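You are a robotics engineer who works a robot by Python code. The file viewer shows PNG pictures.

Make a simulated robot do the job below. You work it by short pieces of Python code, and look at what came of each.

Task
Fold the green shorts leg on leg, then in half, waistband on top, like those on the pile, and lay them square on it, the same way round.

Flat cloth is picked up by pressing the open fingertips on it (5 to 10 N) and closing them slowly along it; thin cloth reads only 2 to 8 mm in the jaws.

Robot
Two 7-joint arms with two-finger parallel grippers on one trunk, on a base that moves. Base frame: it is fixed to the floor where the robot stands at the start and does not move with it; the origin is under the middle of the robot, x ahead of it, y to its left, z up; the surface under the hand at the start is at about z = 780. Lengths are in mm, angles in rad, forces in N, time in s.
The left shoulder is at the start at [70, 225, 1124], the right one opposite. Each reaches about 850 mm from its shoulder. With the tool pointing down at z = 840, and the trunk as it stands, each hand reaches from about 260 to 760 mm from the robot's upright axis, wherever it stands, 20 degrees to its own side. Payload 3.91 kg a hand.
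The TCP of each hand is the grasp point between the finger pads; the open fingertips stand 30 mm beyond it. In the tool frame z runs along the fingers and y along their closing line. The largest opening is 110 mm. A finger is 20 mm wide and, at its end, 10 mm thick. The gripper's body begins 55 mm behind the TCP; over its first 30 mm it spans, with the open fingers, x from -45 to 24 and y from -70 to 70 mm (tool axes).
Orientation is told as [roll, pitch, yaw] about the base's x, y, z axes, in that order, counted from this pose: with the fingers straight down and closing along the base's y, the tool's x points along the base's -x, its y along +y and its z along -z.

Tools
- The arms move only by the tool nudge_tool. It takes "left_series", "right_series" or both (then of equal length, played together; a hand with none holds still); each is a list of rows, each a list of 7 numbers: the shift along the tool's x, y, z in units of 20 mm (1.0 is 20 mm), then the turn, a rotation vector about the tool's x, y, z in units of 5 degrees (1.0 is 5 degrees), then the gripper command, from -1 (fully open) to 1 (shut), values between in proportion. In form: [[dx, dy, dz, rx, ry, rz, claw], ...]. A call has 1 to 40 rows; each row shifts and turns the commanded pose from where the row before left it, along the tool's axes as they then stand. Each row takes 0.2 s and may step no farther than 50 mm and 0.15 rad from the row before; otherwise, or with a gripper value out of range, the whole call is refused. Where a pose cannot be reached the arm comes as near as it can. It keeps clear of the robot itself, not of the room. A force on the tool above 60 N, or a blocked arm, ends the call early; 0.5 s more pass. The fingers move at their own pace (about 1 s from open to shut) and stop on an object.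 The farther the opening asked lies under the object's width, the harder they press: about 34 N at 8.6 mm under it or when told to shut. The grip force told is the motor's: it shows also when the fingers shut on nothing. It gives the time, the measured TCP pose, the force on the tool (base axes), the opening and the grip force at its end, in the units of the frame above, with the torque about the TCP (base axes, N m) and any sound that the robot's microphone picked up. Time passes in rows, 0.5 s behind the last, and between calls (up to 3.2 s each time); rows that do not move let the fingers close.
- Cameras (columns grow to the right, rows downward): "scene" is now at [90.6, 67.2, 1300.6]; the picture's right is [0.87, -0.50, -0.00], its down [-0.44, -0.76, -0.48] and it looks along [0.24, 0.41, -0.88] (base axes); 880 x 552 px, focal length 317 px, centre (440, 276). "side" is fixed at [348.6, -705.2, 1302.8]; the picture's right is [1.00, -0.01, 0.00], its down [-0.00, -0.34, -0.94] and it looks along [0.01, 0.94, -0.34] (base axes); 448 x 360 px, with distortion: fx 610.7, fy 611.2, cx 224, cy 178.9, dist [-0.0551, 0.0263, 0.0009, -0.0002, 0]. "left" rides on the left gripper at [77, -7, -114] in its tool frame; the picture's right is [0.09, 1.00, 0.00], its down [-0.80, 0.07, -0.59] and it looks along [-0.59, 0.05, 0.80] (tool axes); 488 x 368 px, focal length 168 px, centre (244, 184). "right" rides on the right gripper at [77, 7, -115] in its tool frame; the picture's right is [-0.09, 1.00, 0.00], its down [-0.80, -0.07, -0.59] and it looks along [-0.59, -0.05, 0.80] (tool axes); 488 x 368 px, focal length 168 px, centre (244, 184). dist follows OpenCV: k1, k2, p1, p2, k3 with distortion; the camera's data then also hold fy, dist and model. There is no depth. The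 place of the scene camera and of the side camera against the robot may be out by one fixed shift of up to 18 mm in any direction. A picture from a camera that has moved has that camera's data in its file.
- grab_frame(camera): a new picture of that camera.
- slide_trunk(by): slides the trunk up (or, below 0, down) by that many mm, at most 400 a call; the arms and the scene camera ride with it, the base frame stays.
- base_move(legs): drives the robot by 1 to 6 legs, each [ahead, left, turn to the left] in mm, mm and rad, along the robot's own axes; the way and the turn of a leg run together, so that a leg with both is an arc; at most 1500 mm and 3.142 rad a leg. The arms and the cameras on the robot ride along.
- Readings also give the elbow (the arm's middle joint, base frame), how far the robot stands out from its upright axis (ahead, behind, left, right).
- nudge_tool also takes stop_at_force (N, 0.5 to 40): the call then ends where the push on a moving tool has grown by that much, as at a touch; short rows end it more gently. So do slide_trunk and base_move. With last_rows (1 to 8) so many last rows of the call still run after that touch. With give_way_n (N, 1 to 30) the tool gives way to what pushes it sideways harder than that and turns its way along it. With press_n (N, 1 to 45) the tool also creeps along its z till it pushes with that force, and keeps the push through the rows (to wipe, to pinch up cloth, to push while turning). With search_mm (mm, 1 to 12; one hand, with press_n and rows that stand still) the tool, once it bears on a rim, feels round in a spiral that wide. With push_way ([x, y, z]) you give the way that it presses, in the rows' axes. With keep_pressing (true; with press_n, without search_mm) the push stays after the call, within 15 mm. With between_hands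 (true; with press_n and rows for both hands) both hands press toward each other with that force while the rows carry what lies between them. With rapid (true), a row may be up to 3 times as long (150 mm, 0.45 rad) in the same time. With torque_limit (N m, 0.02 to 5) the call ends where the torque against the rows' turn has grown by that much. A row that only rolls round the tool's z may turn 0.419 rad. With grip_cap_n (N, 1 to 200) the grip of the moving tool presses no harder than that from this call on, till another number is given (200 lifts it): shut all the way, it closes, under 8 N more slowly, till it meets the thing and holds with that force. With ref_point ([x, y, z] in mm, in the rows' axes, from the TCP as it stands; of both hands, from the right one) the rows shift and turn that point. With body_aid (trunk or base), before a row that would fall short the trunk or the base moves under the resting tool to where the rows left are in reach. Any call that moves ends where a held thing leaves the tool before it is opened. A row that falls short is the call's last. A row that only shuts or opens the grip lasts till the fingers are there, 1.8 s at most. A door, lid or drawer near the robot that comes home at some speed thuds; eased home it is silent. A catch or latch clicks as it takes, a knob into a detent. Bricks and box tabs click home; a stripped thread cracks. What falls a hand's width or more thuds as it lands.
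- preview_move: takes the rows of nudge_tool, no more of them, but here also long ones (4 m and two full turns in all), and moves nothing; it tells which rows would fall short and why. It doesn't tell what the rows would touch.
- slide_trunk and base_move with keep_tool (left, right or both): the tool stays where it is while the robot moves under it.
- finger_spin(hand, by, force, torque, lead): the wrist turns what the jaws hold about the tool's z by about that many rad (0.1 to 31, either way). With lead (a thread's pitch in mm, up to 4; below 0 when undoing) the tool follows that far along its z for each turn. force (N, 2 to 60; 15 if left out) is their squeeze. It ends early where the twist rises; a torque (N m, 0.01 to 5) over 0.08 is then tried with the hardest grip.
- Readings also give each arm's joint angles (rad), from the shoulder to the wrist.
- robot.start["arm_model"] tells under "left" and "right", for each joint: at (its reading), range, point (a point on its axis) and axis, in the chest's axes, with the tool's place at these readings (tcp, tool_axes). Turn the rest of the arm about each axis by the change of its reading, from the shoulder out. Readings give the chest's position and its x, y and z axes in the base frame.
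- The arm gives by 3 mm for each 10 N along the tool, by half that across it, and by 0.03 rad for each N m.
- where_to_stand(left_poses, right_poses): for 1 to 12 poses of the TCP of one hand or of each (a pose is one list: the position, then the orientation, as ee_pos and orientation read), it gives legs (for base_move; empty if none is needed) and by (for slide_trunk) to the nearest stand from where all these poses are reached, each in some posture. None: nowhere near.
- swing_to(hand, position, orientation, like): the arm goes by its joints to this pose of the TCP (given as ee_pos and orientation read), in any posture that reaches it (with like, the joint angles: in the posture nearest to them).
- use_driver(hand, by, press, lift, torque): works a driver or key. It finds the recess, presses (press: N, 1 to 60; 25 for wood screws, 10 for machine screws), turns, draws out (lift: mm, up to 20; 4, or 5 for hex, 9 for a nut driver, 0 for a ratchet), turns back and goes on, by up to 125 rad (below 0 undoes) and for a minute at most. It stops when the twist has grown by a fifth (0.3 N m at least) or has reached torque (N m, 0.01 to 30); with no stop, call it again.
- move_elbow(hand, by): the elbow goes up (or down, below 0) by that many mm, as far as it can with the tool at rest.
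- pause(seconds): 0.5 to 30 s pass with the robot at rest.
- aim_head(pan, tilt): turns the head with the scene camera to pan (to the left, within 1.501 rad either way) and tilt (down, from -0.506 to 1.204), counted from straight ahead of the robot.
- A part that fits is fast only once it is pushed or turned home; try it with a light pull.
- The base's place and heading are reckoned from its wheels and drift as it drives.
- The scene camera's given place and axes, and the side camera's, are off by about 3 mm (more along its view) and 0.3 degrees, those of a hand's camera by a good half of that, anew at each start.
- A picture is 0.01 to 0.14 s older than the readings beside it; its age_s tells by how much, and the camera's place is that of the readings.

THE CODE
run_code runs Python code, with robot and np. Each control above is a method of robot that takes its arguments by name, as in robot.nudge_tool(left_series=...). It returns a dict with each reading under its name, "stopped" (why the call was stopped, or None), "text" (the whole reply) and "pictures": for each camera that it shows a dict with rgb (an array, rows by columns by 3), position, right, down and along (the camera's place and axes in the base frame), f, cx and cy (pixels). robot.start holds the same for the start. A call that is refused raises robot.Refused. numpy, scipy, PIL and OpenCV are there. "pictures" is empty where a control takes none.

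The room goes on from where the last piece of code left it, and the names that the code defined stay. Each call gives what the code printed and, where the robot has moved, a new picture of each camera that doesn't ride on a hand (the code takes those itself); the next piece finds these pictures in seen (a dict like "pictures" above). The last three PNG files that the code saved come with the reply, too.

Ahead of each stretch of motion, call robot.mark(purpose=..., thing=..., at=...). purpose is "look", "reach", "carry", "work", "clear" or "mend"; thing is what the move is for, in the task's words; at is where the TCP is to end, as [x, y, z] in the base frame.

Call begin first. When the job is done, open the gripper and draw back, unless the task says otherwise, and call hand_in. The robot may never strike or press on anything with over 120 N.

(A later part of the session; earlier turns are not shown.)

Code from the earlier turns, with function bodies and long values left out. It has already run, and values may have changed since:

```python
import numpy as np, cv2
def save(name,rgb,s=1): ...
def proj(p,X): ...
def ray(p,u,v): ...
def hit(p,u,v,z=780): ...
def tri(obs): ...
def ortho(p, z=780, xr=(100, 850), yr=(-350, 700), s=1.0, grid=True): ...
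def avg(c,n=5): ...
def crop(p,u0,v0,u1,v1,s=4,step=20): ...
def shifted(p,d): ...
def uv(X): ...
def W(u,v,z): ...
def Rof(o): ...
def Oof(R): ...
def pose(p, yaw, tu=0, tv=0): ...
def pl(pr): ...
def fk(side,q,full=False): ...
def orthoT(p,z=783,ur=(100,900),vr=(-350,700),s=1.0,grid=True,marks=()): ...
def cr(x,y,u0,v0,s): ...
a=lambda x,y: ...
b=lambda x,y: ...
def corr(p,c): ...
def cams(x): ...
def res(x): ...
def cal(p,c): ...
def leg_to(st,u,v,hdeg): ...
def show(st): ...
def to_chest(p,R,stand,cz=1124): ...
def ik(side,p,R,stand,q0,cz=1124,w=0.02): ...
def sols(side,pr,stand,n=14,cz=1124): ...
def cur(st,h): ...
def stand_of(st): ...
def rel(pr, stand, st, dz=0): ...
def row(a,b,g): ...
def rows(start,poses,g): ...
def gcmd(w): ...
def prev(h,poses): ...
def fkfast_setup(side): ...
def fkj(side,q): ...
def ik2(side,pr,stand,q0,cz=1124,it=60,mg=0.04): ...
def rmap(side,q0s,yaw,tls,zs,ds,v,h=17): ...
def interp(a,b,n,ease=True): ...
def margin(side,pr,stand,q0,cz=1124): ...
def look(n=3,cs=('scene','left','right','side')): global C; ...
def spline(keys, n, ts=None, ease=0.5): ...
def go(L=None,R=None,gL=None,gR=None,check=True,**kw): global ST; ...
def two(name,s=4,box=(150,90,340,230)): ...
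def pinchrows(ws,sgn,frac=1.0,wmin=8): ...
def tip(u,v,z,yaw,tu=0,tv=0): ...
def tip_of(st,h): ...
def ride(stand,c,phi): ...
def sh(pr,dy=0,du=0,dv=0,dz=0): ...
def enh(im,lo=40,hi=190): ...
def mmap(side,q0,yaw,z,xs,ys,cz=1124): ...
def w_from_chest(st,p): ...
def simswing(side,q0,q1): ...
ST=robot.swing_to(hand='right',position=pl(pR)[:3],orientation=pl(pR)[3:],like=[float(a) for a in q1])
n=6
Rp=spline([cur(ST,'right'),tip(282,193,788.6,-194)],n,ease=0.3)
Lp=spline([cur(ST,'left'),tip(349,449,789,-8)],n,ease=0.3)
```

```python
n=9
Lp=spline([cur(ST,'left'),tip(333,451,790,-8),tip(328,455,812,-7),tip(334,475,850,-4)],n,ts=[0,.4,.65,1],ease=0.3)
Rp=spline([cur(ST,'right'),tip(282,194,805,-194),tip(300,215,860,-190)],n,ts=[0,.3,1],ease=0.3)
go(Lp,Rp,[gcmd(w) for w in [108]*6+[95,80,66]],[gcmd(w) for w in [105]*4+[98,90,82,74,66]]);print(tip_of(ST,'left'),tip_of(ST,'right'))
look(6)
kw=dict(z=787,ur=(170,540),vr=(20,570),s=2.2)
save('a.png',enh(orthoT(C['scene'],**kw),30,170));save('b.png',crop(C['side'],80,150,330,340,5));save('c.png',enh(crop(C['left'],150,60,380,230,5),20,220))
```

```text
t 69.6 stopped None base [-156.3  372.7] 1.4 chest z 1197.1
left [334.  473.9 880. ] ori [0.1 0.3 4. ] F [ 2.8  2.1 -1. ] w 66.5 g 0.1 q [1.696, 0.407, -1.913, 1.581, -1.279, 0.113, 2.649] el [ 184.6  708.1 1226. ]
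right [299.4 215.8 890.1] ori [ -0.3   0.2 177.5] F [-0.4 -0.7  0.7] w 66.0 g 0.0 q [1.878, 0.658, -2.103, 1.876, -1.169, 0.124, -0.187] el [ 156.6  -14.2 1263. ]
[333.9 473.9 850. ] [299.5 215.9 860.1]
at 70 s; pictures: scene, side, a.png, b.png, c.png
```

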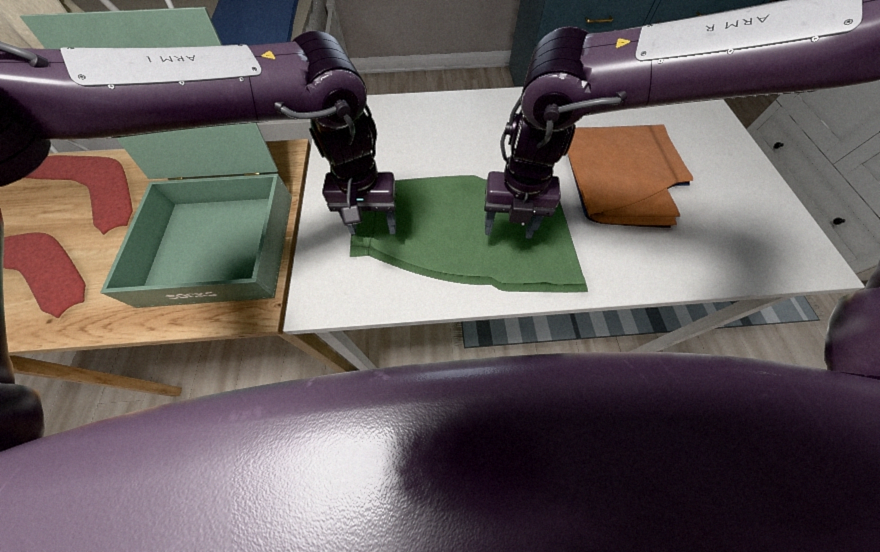

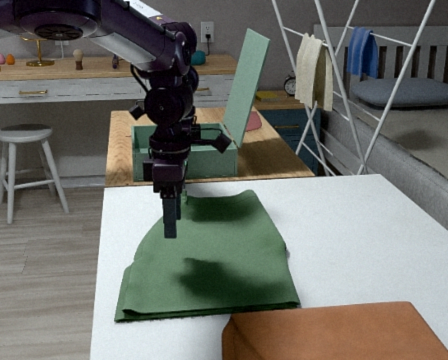

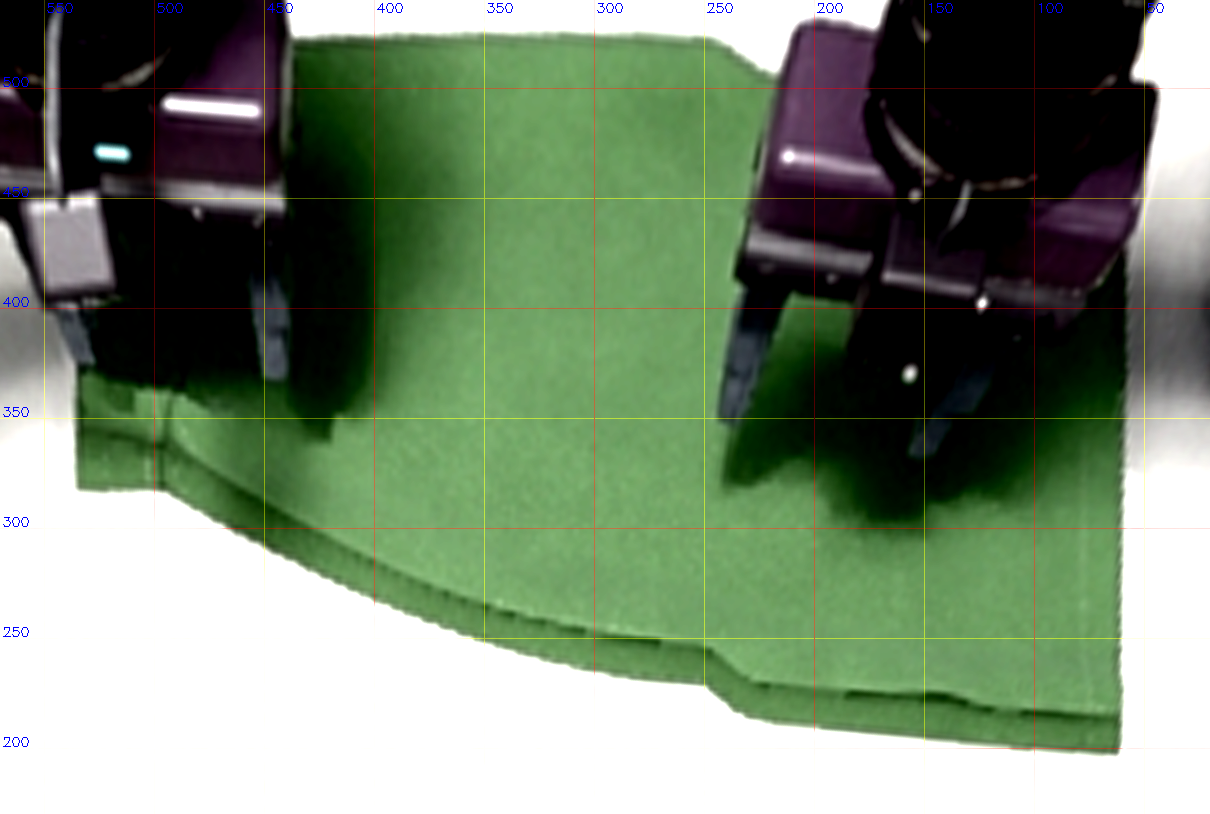

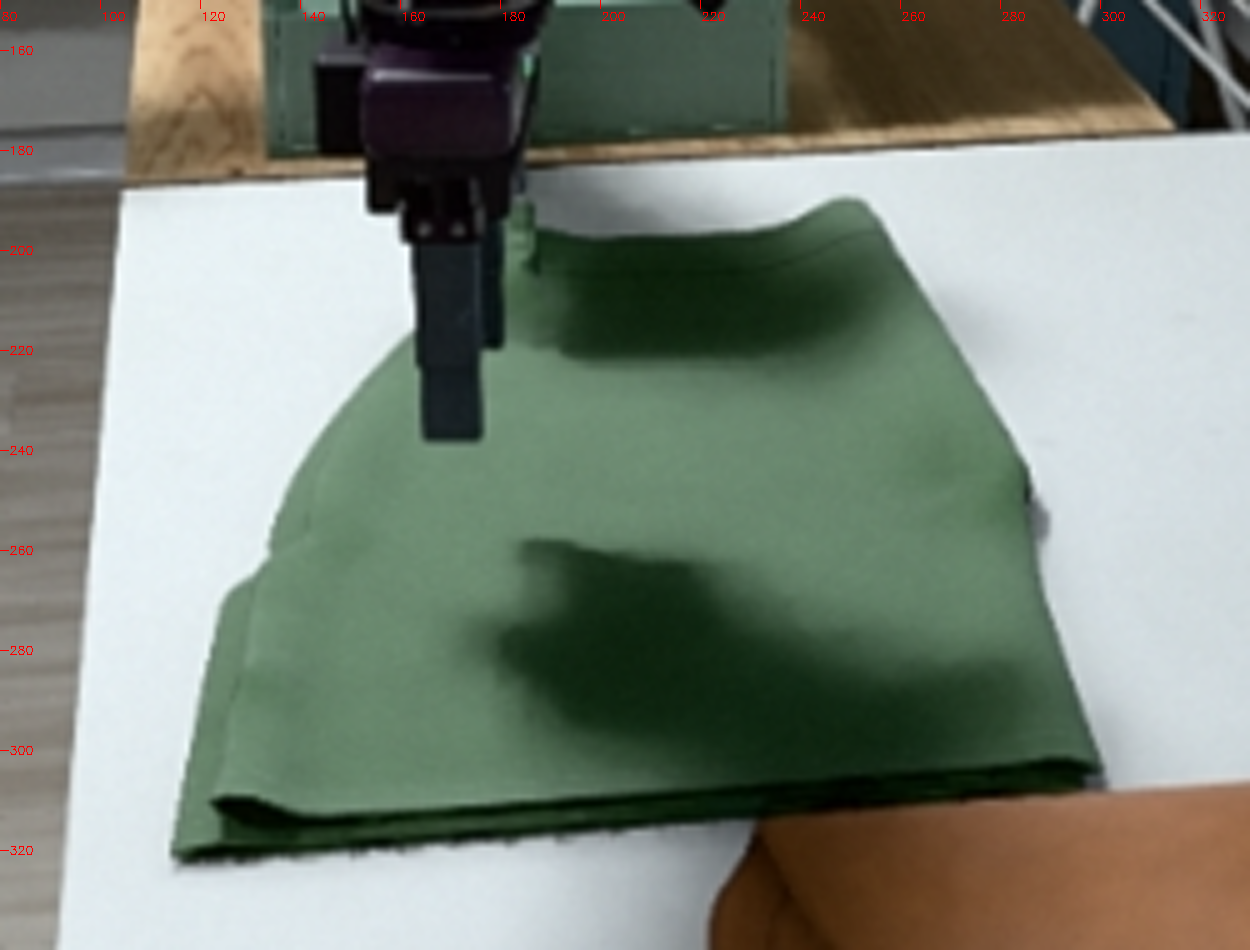

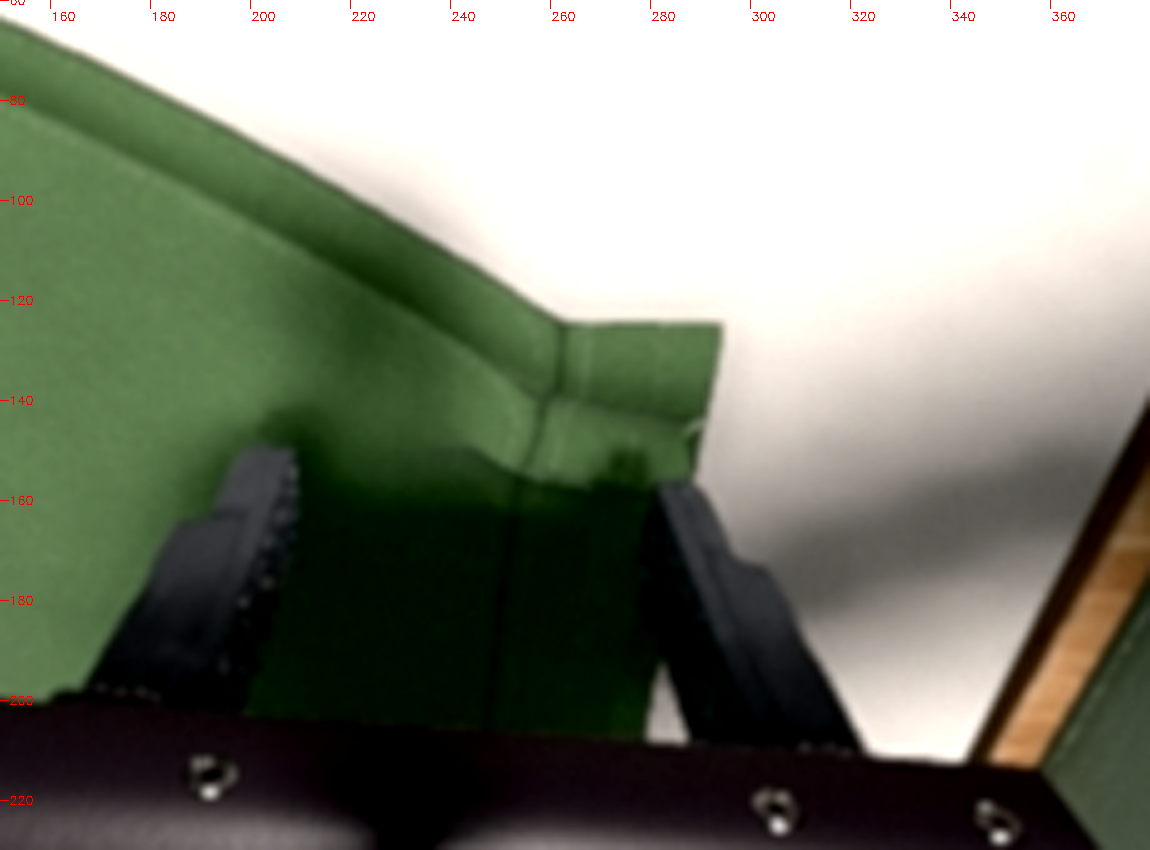

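```python
qL0=np.array(ST['left_joint angles']);qR0=np.array(ST['right_joint angles']);czz=1197
def both(v,z,stand,uN=372,uF=486,tv=0,sp=5,cz=1197):
    return (margin('left',tip(uN,v,z,0,-sp,tv),stand,qL0,cz),margin('right',tip(uF,v,z,-180,sp,tv),stand,qR0,cz))
for h in (15,25,35):
  for u0,v0 in ((40,250),(40,300),(40,350),(80,250),(80,300),(80,350)):
    st_=(u0,v0,h);st2=(u0,v0-200,h)
    print(st_,both(510,786,st_,tv=6),both(540,795,st_,tv=3),both(433,886,st_),both(137,797,st2),both(85,796,st2))
```

```text
(40, 250, 15) (0.25, -1) (0.25, -1) (0.13, 0.25) (0.03, 0.25) (-1, 0.25)
(40, 300, 15) (0.25, 0.03) (0.25, -1) (-1, 0.25) (-1, 0.25) (-1, 0.25)
(40, 350, 15) (0.25, 0.18) (0.25, 0.18) (-1, 0.25) (-1, 0.25) (-1, 0.25)
(80, 250, 15) (0.25, -1) (0.25, -1) (0.03, 0.25) (-1, 0.25) (-1, 0.25)
(80, 300, 15) (0.25, 0.08) (0.25, 0.03) (-1, 0.25) (-1, 0.25) (-1, 0.25)
(80, 350, 15) (0.25, 0.25) (0.25, 0.18) (-1, 0.25) (-1, 0.25) (-1, 0.25)
(40, 250, 25) (0.25, 0.08) (0.25, 0.03) (0.18, 0.25) (0.13, 0.25) (0.08, 0.25)
(40, 300, 25) (0.25, 0.25) (0.25, 0.25) (0.08, 0.25) (0.08, 0.25) (0.03, 0.25)
(40, 350, 25) (0.25, 0.25) (0.25, 0.25) (0.03, 0.25) (0.03, 0.25) (-1, 0.25)
(80, 250, 25) (0.25, 0.13) (0.25, 0.08) (0.13, 0.25) (0.03, 0.25) (-1, 0.25)
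(80, 300, 25) (0.25, 0.25) (0.25, 0.25) (0.03, 0.25) (-1, 0.25) (-1, 0.25)
(80, 350, 25) (0.25, 0.25) (0.25, 0.25) (-1, 0.25) (-1, 0.25) (-1, 0.25)
(40, 250, 35) (0.25, 0.25) (0.25, 0.25) (0.25, 0.25) (0.18, 0.25) (0.13, 0.25)
(40, 300, 35) (0.25, 0.25) (0.25, 0.25) (0.18, 0.25) (0.13, 0.25) (-1, 0.25)
(40, 350, 35) (0.25, 0.25) (0.25, 0.25) (0.13, 0.25) (-1, 0.25) (-1, 0.25)
(80, 250, 35) (0.25, 0.25) (0.25, 0.25) (0.18, 0.25) (0.13, 0.25) (0.08, 0.25)
(80, 300, 35) (0.25, 0.25) (0.25, 0.25) (0.13, 0.25) (0.08, 0.25) (-1, 0.25)
(80, 350, 35) (0.25, 0.25) (0.25, 0.25) (0.03, 0.25) (0.03, 0.25) (-1, 0.25)
at 70 s; pictures: none, as the robot has not moved
```

```python
for st_ in ((25,230,35),(10,220,35),(25,210,38)):
    st2=(st_[0],st_[1]-200,st_[2])
    print(st_,both(510,786,st_,tv=6),both(545,795,st_,tv=3),both(433,886,st_),both(137,797,st2),both(85,796,st2), 'C grasp',both(300,794,st2,265,480,sp=0),both(300,794,(st2[0],st2[1]+60,st2[2]),265,480,sp=0))
    for s_,v,z in ((st_,545,795),(st_,433,886),(st2,85,796)):
        print('   ',ik2('left',tip(372,v,z,0,-5),s_,qL0,czz,mg=0.15)[0].round(2),ik2('right',tip(486,v,z,-180,5),s_,qR0,czz,mg=0.15)[0].round(2))
print('keep left',[margin('left',cur(ST,'left'),np.array(stand_of(ST))*(1-k)+k*np.array((25,230,35)),qL0,czz) for k in (0,.33,.66,1)])
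for cz in (1197,1300):
  for st_ in ((60,-150,20),(60,-170,10),(60,-120,0),(90,-180,20),(60,-200,25),(100,-150,10)):
    print(cz,st_,both(-230,1060,st_,395,610,sp=0,cz=cz),both(-110,940,st_,395,610,sp=0,cz=cz),both(0,825,st_,395,610,sp=0,cz=cz))
```

```text
(25, 230, 35) (0.25, 0.25) (0.25, 0.25) (0.25, 0.25) (0.25, 0.25) (0.13, 0.25) C grasp (0.25, 0.25) (0.25, 0.25)
    [ 1.63  0.38 -2.02  1.67 -1.07 -0.04  2.24] [ 1.57 -0.05 -2.09  0.87 -1.16  0.41  0.03]
    [ 1.76  0.19 -1.82  1.82 -1.27  0.05  2.59] [ 1.82  0.41 -1.99  1.55 -1.25  0.32  0.17]
    [ 1.49 -0.25 -1.86  1.54 -1.26 -0.15  2.75] [ 1.74  0.83 -2.16  1.89 -1.09  0.05  0.05]
(10, 220, 35) (0.25, 0.25) (0.25, 0.18) (0.25, 0.25) (0.25, 0.25) (0.13, 0.25) C grasp (0.25, 0.25) (0.25, 0.25)
    [ 1.63  0.36 -2.02  1.6  -1.07 -0.    2.2 ] [ 1.54 -0.13 -2.14  0.7  -1.17  0.49 -0.04]
    [ 1.76  0.18 -1.84  1.75 -1.26  0.07  2.53] [ 1.81  0.38 -2.    1.46 -1.25  0.34  0.12]
    [ 1.52 -0.25 -1.89  1.49 -1.23 -0.11  2.71] [ 1.73  0.8  -2.16  1.82 -1.09  0.09  0.03]
(25, 210, 38) (0.25, 0.25) (0.25, 0.25) (0.25, 0.25) (0.25, 0.25) (0.13, 0.25) C grasp (0.25, 0.25) (0.25, 0.25)
    [ 1.63  0.34 -2.02  1.6  -1.06  0.    2.17] [ 1.56 -0.04 -2.09  0.83 -1.16  0.42  0.04]
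    [ 1.76  0.17 -1.83  1.77 -1.25  0.07  2.51] [ 1.81  0.43 -1.99  1.54 -1.25  0.32  0.19]
    [ 1.5  -0.25 -1.87  1.53 -1.24 -0.13  2.69] [ 1.74  0.85 -2.16  1.89 -1.09  0.05  0.09]
keep left [0.25, 0.25, 0.25, 0.25]
1197 (60, -150, 20) (-1, 0.13) (-1, 0.25) (0.18, 0.25)
1197 (60, -170, 10) (-1, 0.25) (-1, 0.25) (0.13, -1)
1197 (60, -120, 0) (-1, 0.25) (-1, 0.25) (-1, -1)
1197 (90, -180, 20) (-1, 0.18) (-1, 0.25) (0.18, 0.25)
1197 (60, -200, 25) (-1, 0.13) (0.03, 0.25) (0.25, 0.25)
1197 (100, -150, 10) (-1, 0.25) (-1, 0.25) (0.03, 0.18)
1300 (60, -150, 20) (-1, 0.18) (0.03, 0.25) (0.25, 0.25)
1300 (60, -170, 10) (-1, 0.25) (-1, 0.25) (0.25, -1)
1300 (60, -120, 0) (-1, 0.25) (-1, 0.25) (0.18, -1)
1300 (90, -180, 20) (-1, 0.25) (-1, 0.25) (0.25, 0.25)
1300 (60, -200, 25) (-1, 0.18) (0.13, 0.25) (0.25, 0.25)
1300 (100, -150, 10) (-1, 0.25) (-1, 0.25) (0.25, 0.13)
at 70 s; pictures: none, as the robot has not moved
```

```python
lg=leg_to(ST,20,228,35);print(lg)
robot.mark(purpose="reach",thing="green shorts, waistband",at=[float(a) for a in W(486,508,816)])
ST=robot.base_move(legs=[lg],keep_tool="left");show(ST);print(ST['text'][-120:])
look(6)
kw=dict(z=787,ur=(280,580),vr=(330,600),s=2.6)
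save('a.png',np.hstack([enh(orthoT(C['scene'],**kw),10,200),enh(orthoT(C['left'],**kw),10,220)]));save('r.png',C['right']['rgb'],2)
```

```text
[124.16172366180317, -195.32771605027844, 0.5872369076095559]
t 74.7 stopped None base [ 15.  230.7] 34.3 chest z 1197.2
left [333.3 476.5 879.5] ori [0.1 0.6 4.1] F [ 0.8  1.  -0.2] w 66.5 g 0.1 q [1.716, 0.278, -1.899, 1.836, -1.264, 0.061, 2.442] el [ 146.6  675.1 1233. ]
right [485.1 353.2 889.8] ori [  -0.3    0.2 -149. ] F [ 1.2 -0.2  1.5] w 66.0 g 0.1 q [1.878, 0.658, -2.103, 1.874, -1.169, 0.124, -0.187] el [ 492.7   83.4 1263. ]
]
chest axes: [[0.7345, 0.6786, -0.005], [-0.6786, 0.7345, 0.0011], [0.0044, 0.0026, 1.0]]
head pan, tilt: [-0.099, 1.1]
at 75 s; pictures: scene, side, a.png, r.png
```

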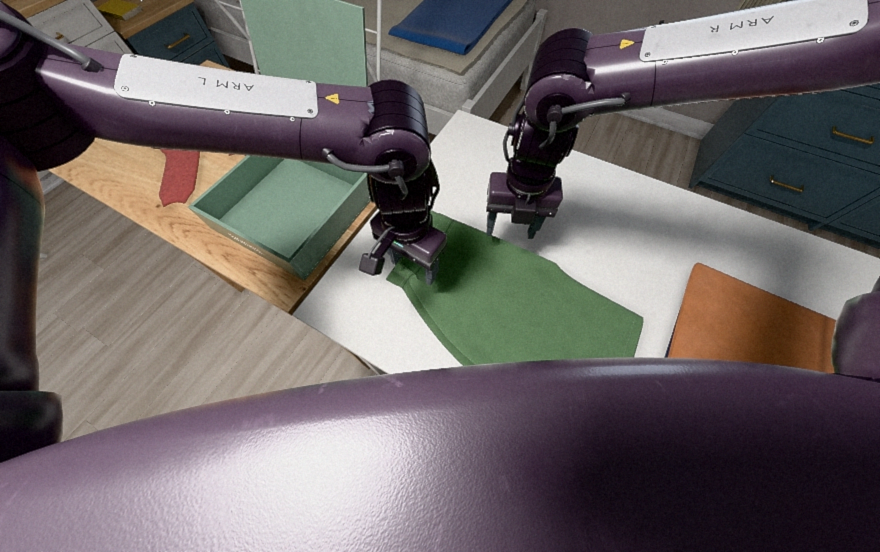

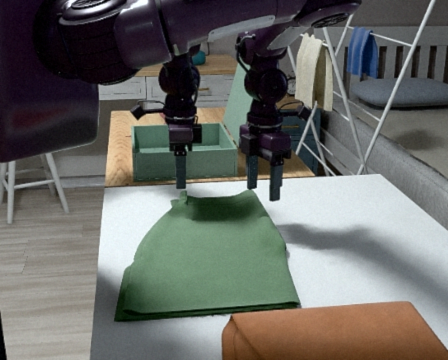

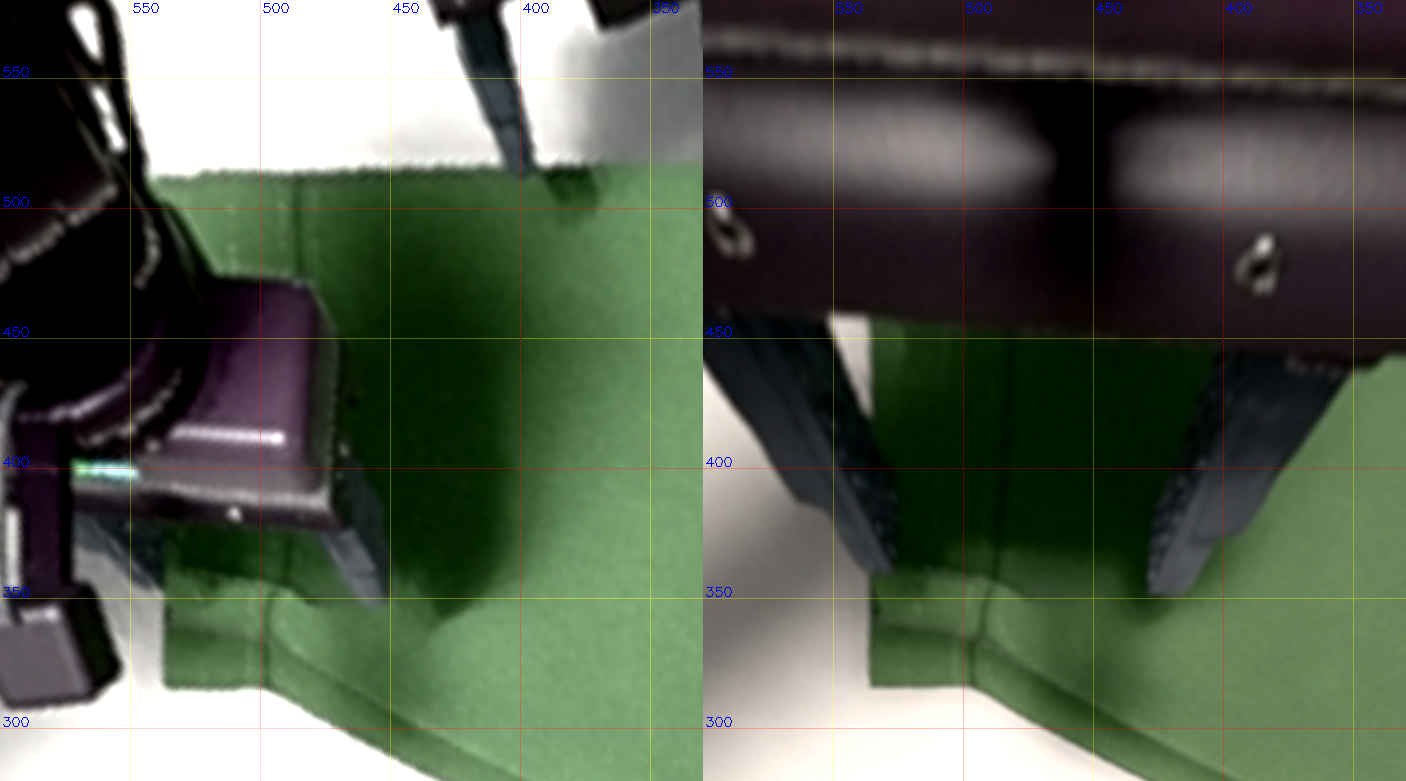

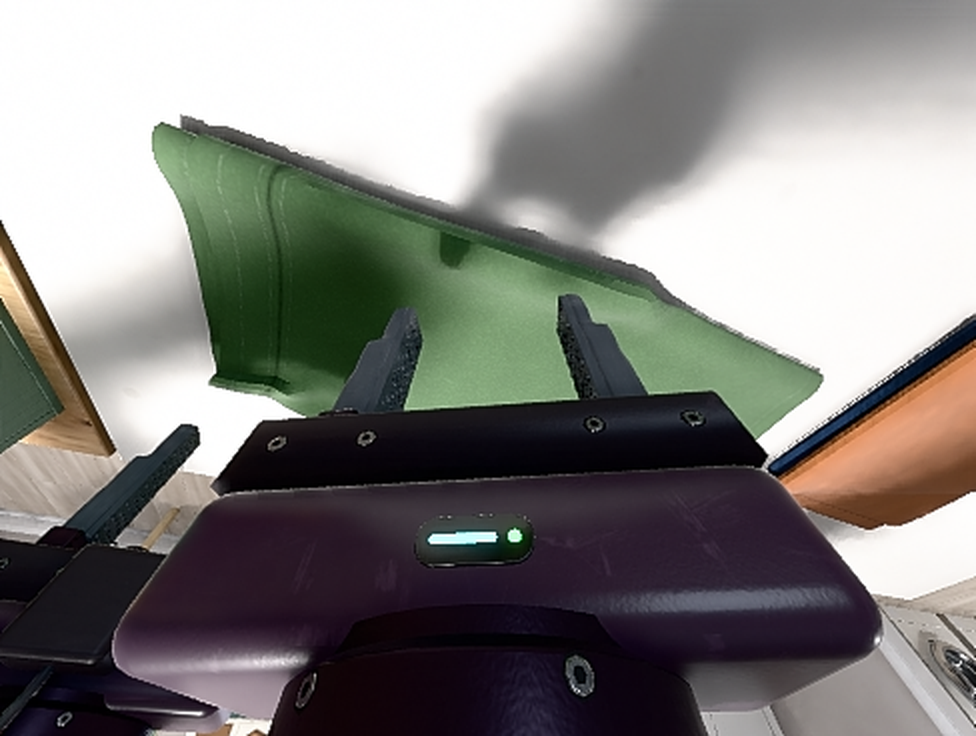

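```python
n=10
uN,uF=368,478
Lp=spline([cur(ST,'left'),tip(362,496,835,0,-4),tip(uN,498,803,0,-4)],n,ts=[0,.65,1])
Rp=spline([cur(ST,'right'),tip(482,488,845,-180,4),tip(uF,498,812,-180,4)],n,ts=[0,.7,1])
go(Lp,Rp,gcmd(58),gcmd(58));print(tip_of(ST,'left'),tip_of(ST,'right'))
look();two('h.png',3,(110,70,380,240));save('a.png',crop(C['side'],120,60,330,260,5))
```

```text
t 77.8 stopped None base [ 14.8 230.8] 34.3 chest z 1196.6
left [364.8 498.8 833.4] ori [ 0.1 -3.9  7.9] F [-0.   0.4  1.2] w 58.5 g 0.1 q [1.646, 0.267, -1.986, 1.707, -1.124, -0.037, 2.391] el [ 149.6  674.7 1211. ]
right [480.5 498.4 841.5] ori [-1.000e-01 -4.100e+00 -1.718e+02] F [ 0.7 -0.4  1. ] w 58.0 g 0.1 q [1.637, 0.183, -2.007, 1.241, -1.175, 0.262, 0.113] el [ 465.4  225.7 1208. ]
[366.9 498.8 803.5] [478.4 498.4 811.6]
at 78 s; pictures: scene, side, h.png, a.png
```

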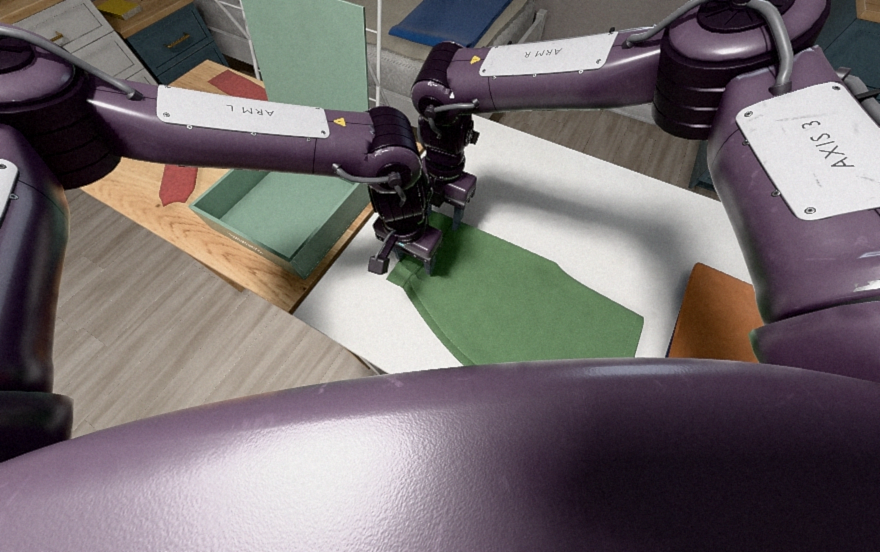

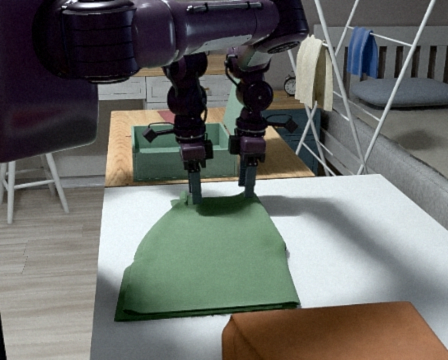

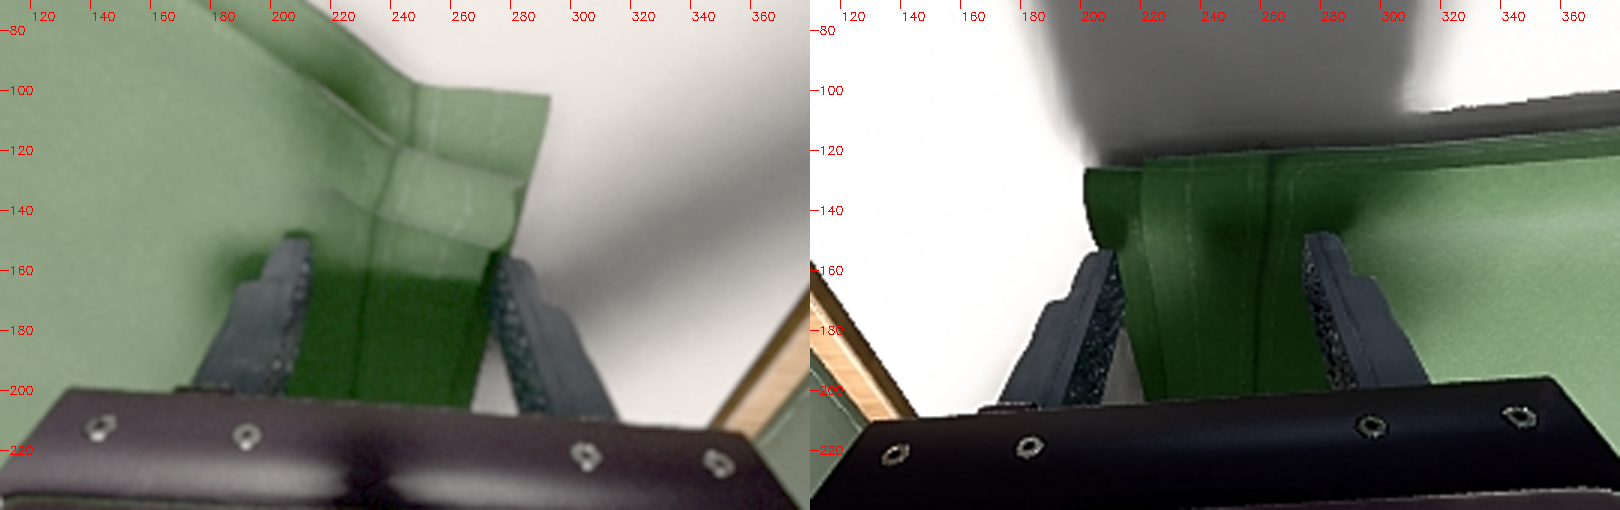

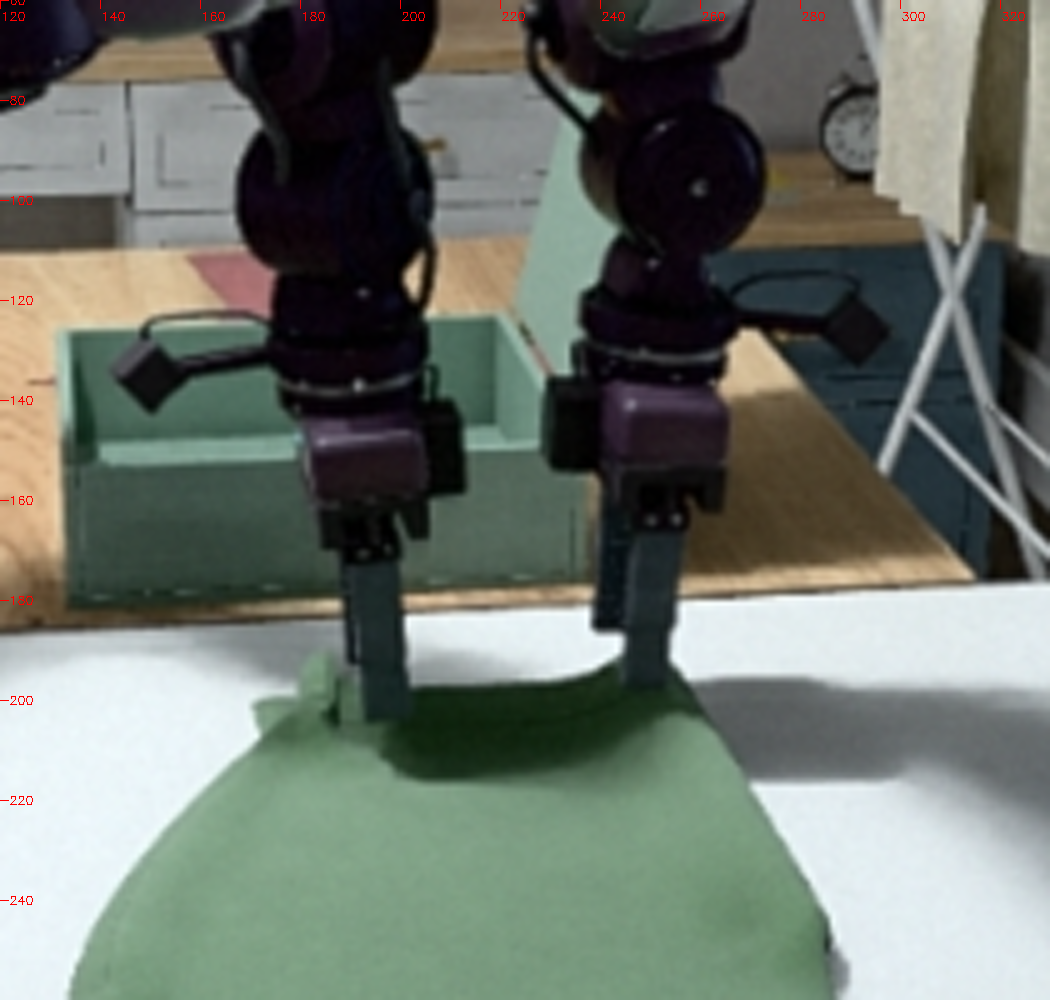

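```python
n=4
Lp=spline([cur(ST,'left'),tip(uN,490,798,0,-4),tip(uN,489,792,0,-4)],n,ts=[0,.55,1])
Rp=spline([cur(ST,'right'),tip(uF,488,805,-180,4),tip(uF,487,792,-180,4)],n,ts=[0,.55,1])
g=gcmd(52)
ST=robot.nudge_tool(left_series=rows(cur(ST,'left'),Lp,g),right_series=rows(cur(ST,'right'),Rp,g));show(ST)
ST=robot.nudge_tool(left_series=[[0,0,0,0,0,0,g]]*5,right_series=[[0,0,0,0,0,0,g]]*5,press_n=8,keep_pressing=True);show(ST);print(tip_of(ST,'left'),tip_of(ST,'right'))
look();two('h.png',4)
```

```text
t 79.0 stopped None base [ 14.8 230.8] 34.3 chest z 1196.6
left [366.4 488.8 821.2] ori [ 0.  -4.3  8.2] F [0.5 1.  0.2] w 52.4 g 0.2 q [1.616, 0.243, -1.991, 1.689, -1.108, -0.065, 2.405] el [ 155.9  669.7 1202. ]
right [479.9 486.8 822.3] ori [   0.3   -3.9 -171.8] F [1.  0.1 1.3] w 52.0 g 0.0 q [1.606, 0.204, -2.021, 1.26, -1.152, 0.229, 0.113] el [ 468.7  220.2 1199. ]
t 80.3 stopped None base [ 14.8 230.8] 34.3 chest z 1196.7
left [366.5 488.7 815.9] ori [ 0.3 -4.3  8.3] F [-0.2  2.3  8.3] w 52.4 g 0.1 q [1.604, 0.234, -1.997, 1.674, -1.105, -0.072, 2.4] el [ 157.6  667.5 1198. ]
right [479.2 487.  816.7] ori [   0.2   -3.8 -171.8] F [ 1.6 -0.7  5.2] w 52.0 g 0.0 q [1.593, 0.199, -2.025, 1.248, -1.143, 0.223, 0.11] el [ 467.8  221.3 1195. ]
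[368.8 488.9 786. ] [477.2 486.9 786.8]
at 80 s; pictures: scene, side, h.png
```

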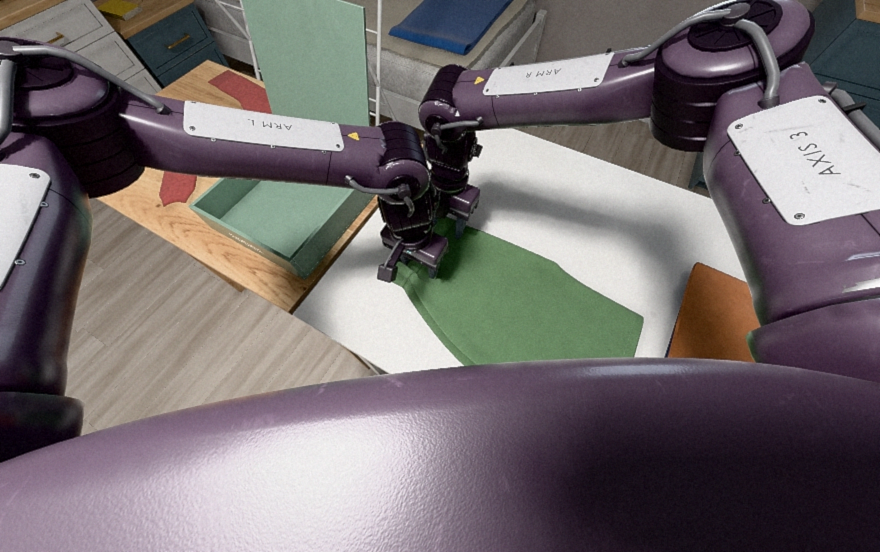

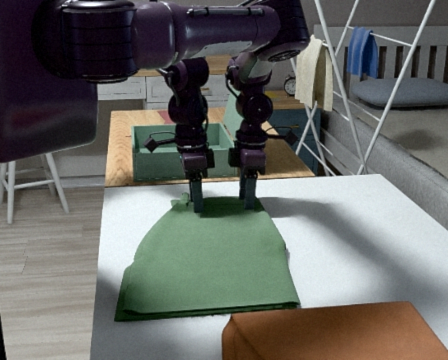

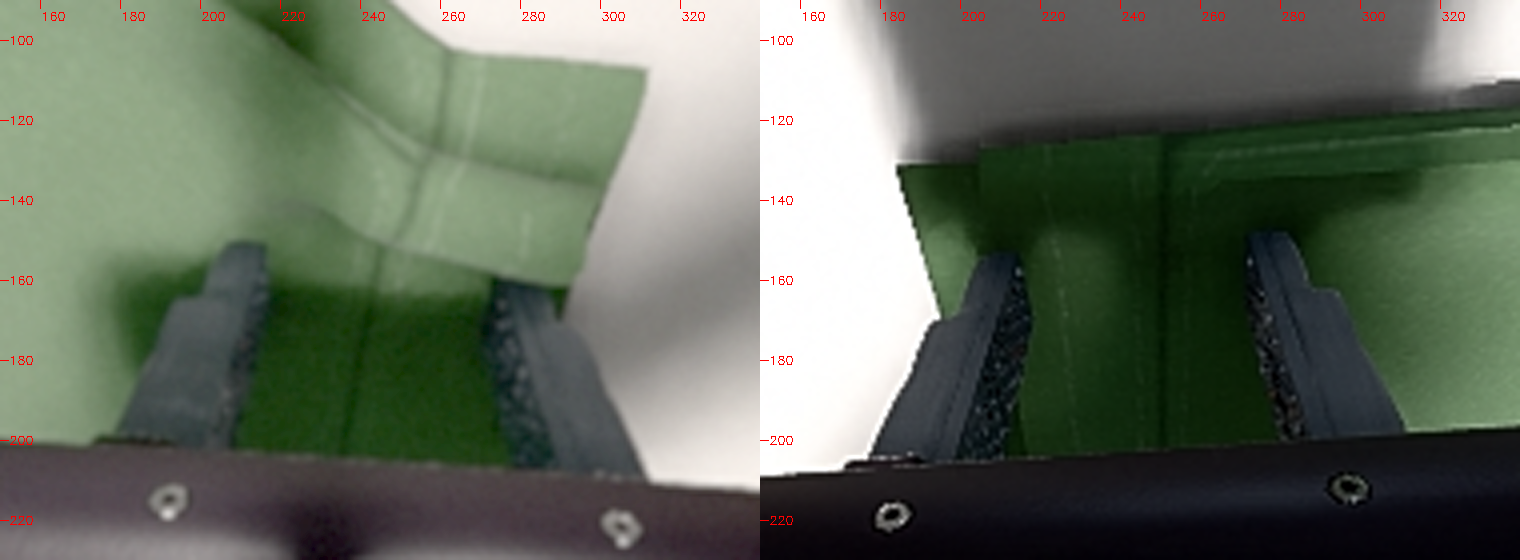

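```python
ws=[52,48,44,40,36,32,28,24,20,14,6,0,0,0]
robot.mark(purpose="reach",thing="green shorts, pinch the waistband",at=[float(a) for a in W(478,468,816)])
ST=robot.nudge_tool(left_series=pinchrows(ws,-1,wmin=14),right_series=pinchrows(ws,1,wmin=14),press_n=8);show(ST);print(tip_of(ST,'left'),tip_of(ST,'right'))
look();two('h.png',4);save('a.png',crop(C['side'],120,130,330,330,5))
```

```text
t 83.8 stopped None base [ 14.8 230.8] 34.3 chest z 1196.6
left [368.  470.1 816.4] ori [ 0.1 -4.6  8.5] F [ 1.9  2.6 10.8] w 8.2 g 24.5 q [1.59, 0.195, -1.977, 1.674, -1.119, -0.087, 2.44] el [ 165.5  659.3 1194. ]
right [478.2 469.3 817. ] ori [  -0.3   -4.  -171.8] F [-0.7  0.4  5.4] w 10.5 g 34.1 q [1.599, 0.271, -2.018, 1.337, -1.133, 0.19, 0.12] el [ 476.2  201.9 1196. ]
[370.4 470.2 786.5] [476.1 469.4 787.1]
at 84 s; pictures: scene, side, h.png, a.png
```

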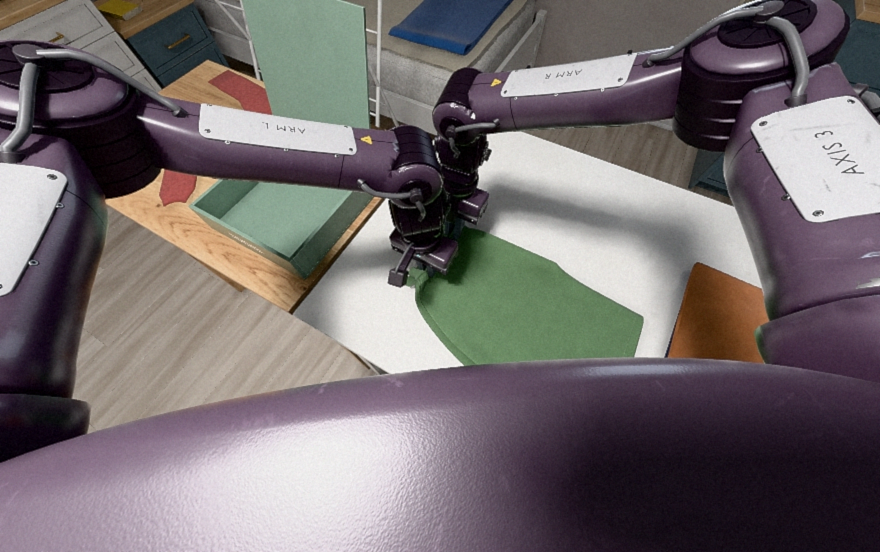

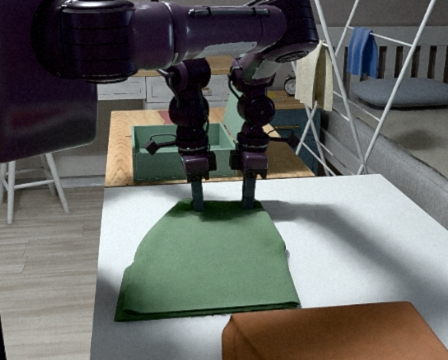

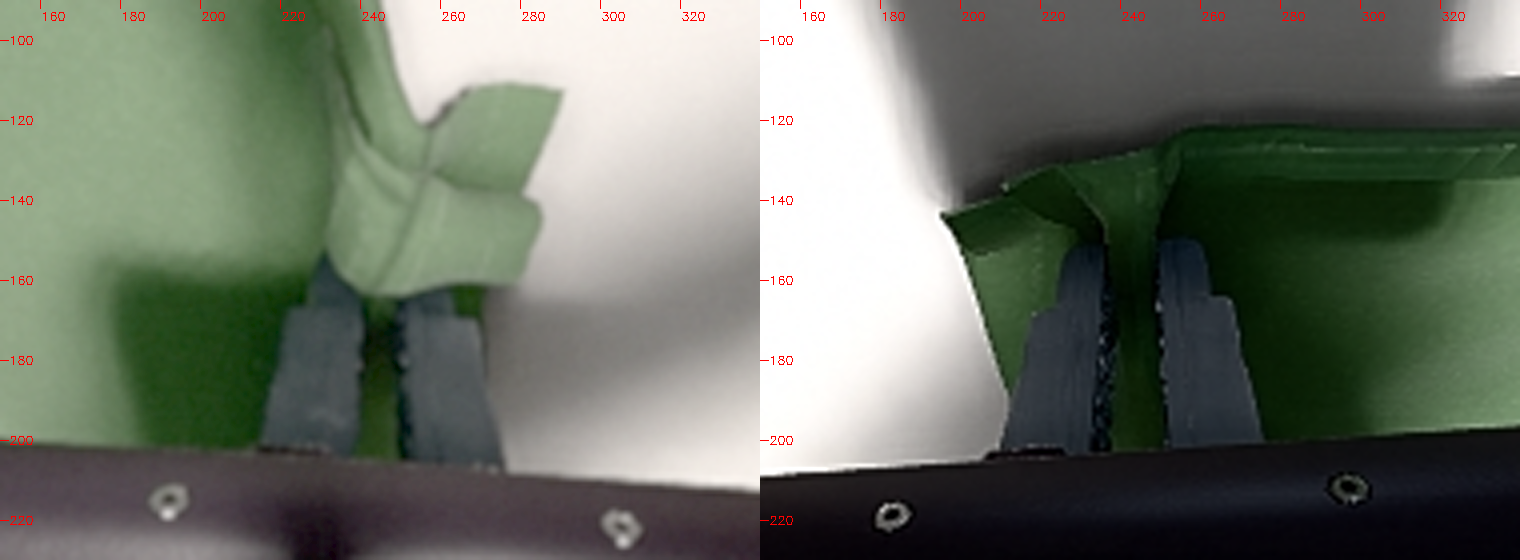

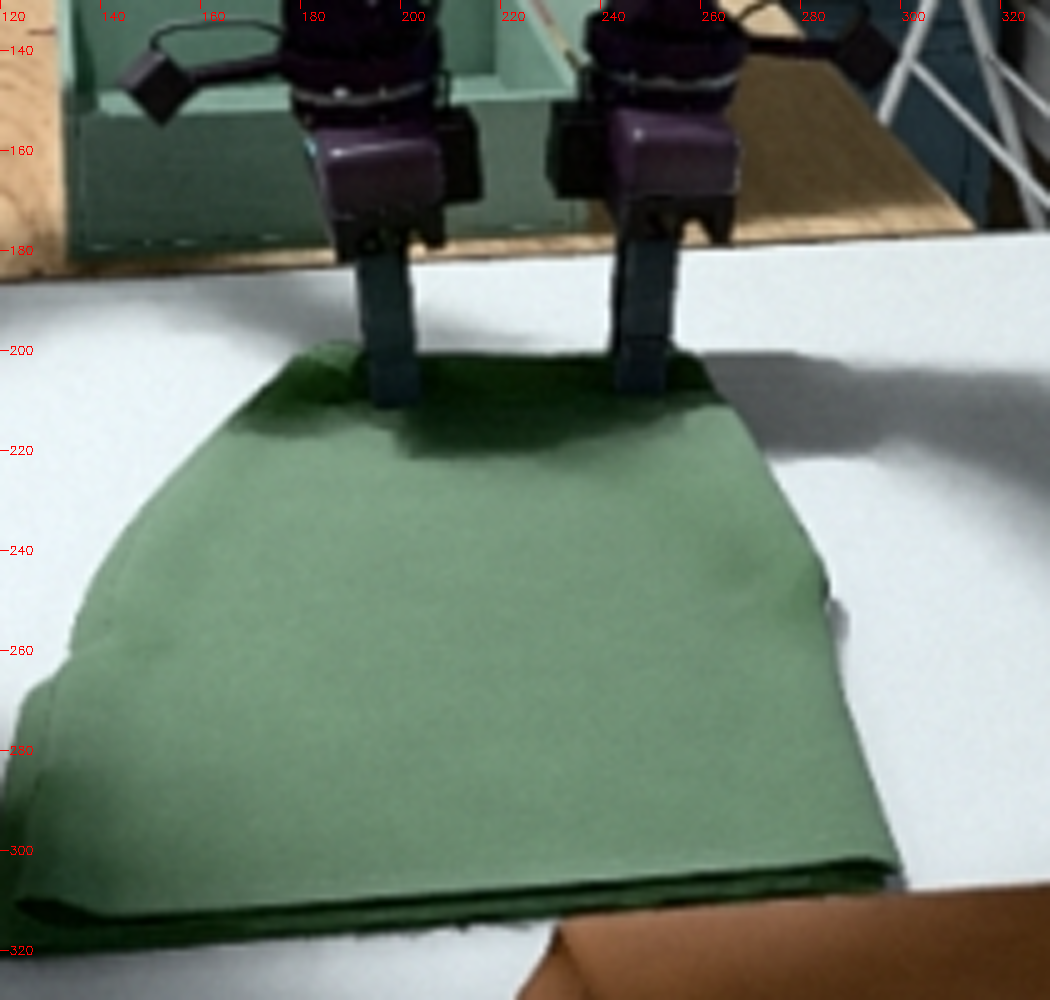

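```python
n=9
Lp=spline([cur(ST,'left'),tip(369,466,803,0,-4),tip(368,385,884,0,-4)],n,ts=[0,.22,1])
Rp=spline([cur(ST,'right'),tip(477,465,803,-180,4),tip(478,384,884,-180,4)],n,ts=[0,.22,1])
robot.mark(purpose="work",thing="green shorts, fold in half, waistband over",at=[float(a) for a in W(478,106,828)])
go(Lp,Rp,1,1);print(tip_of(ST,'left'),tip_of(ST,'right'))
look();two('h.png',2,(30,0,450,260));save('a.png',crop(C['side'],100,130,330,330,5));save('b.png',crop(C['scene'],340,180,660,380,4))
```

```text
t 86.0 stopped None base [ 14.8 230.7] 34.3 chest z 1197.4
left [366.5 384.5 911.8] ori [-0.4 -4.   8.2] F [ 3.7  0.3 -0.5] w 7.8 g 24.4 q [1.773, 0.028, -1.827, 1.768, -1.251, 0.086, 2.707] el [ 191.7  616.1 1253. ]
right [479.4 382.9 911. ] ori [   0.3   -4.1 -172.1] F [-4.9 -0.1  1.6] w 10.4 g 34.4 q [1.859, 0.579, -2.019, 1.763, -1.234, 0.25, 0.197] el [ 491.1  107.9 1263. ]
[368.6 384.3 881.9] [477.3 382.7 881.1]
at 86 s; pictures: scene, side, h.png, a.png, b.png
```

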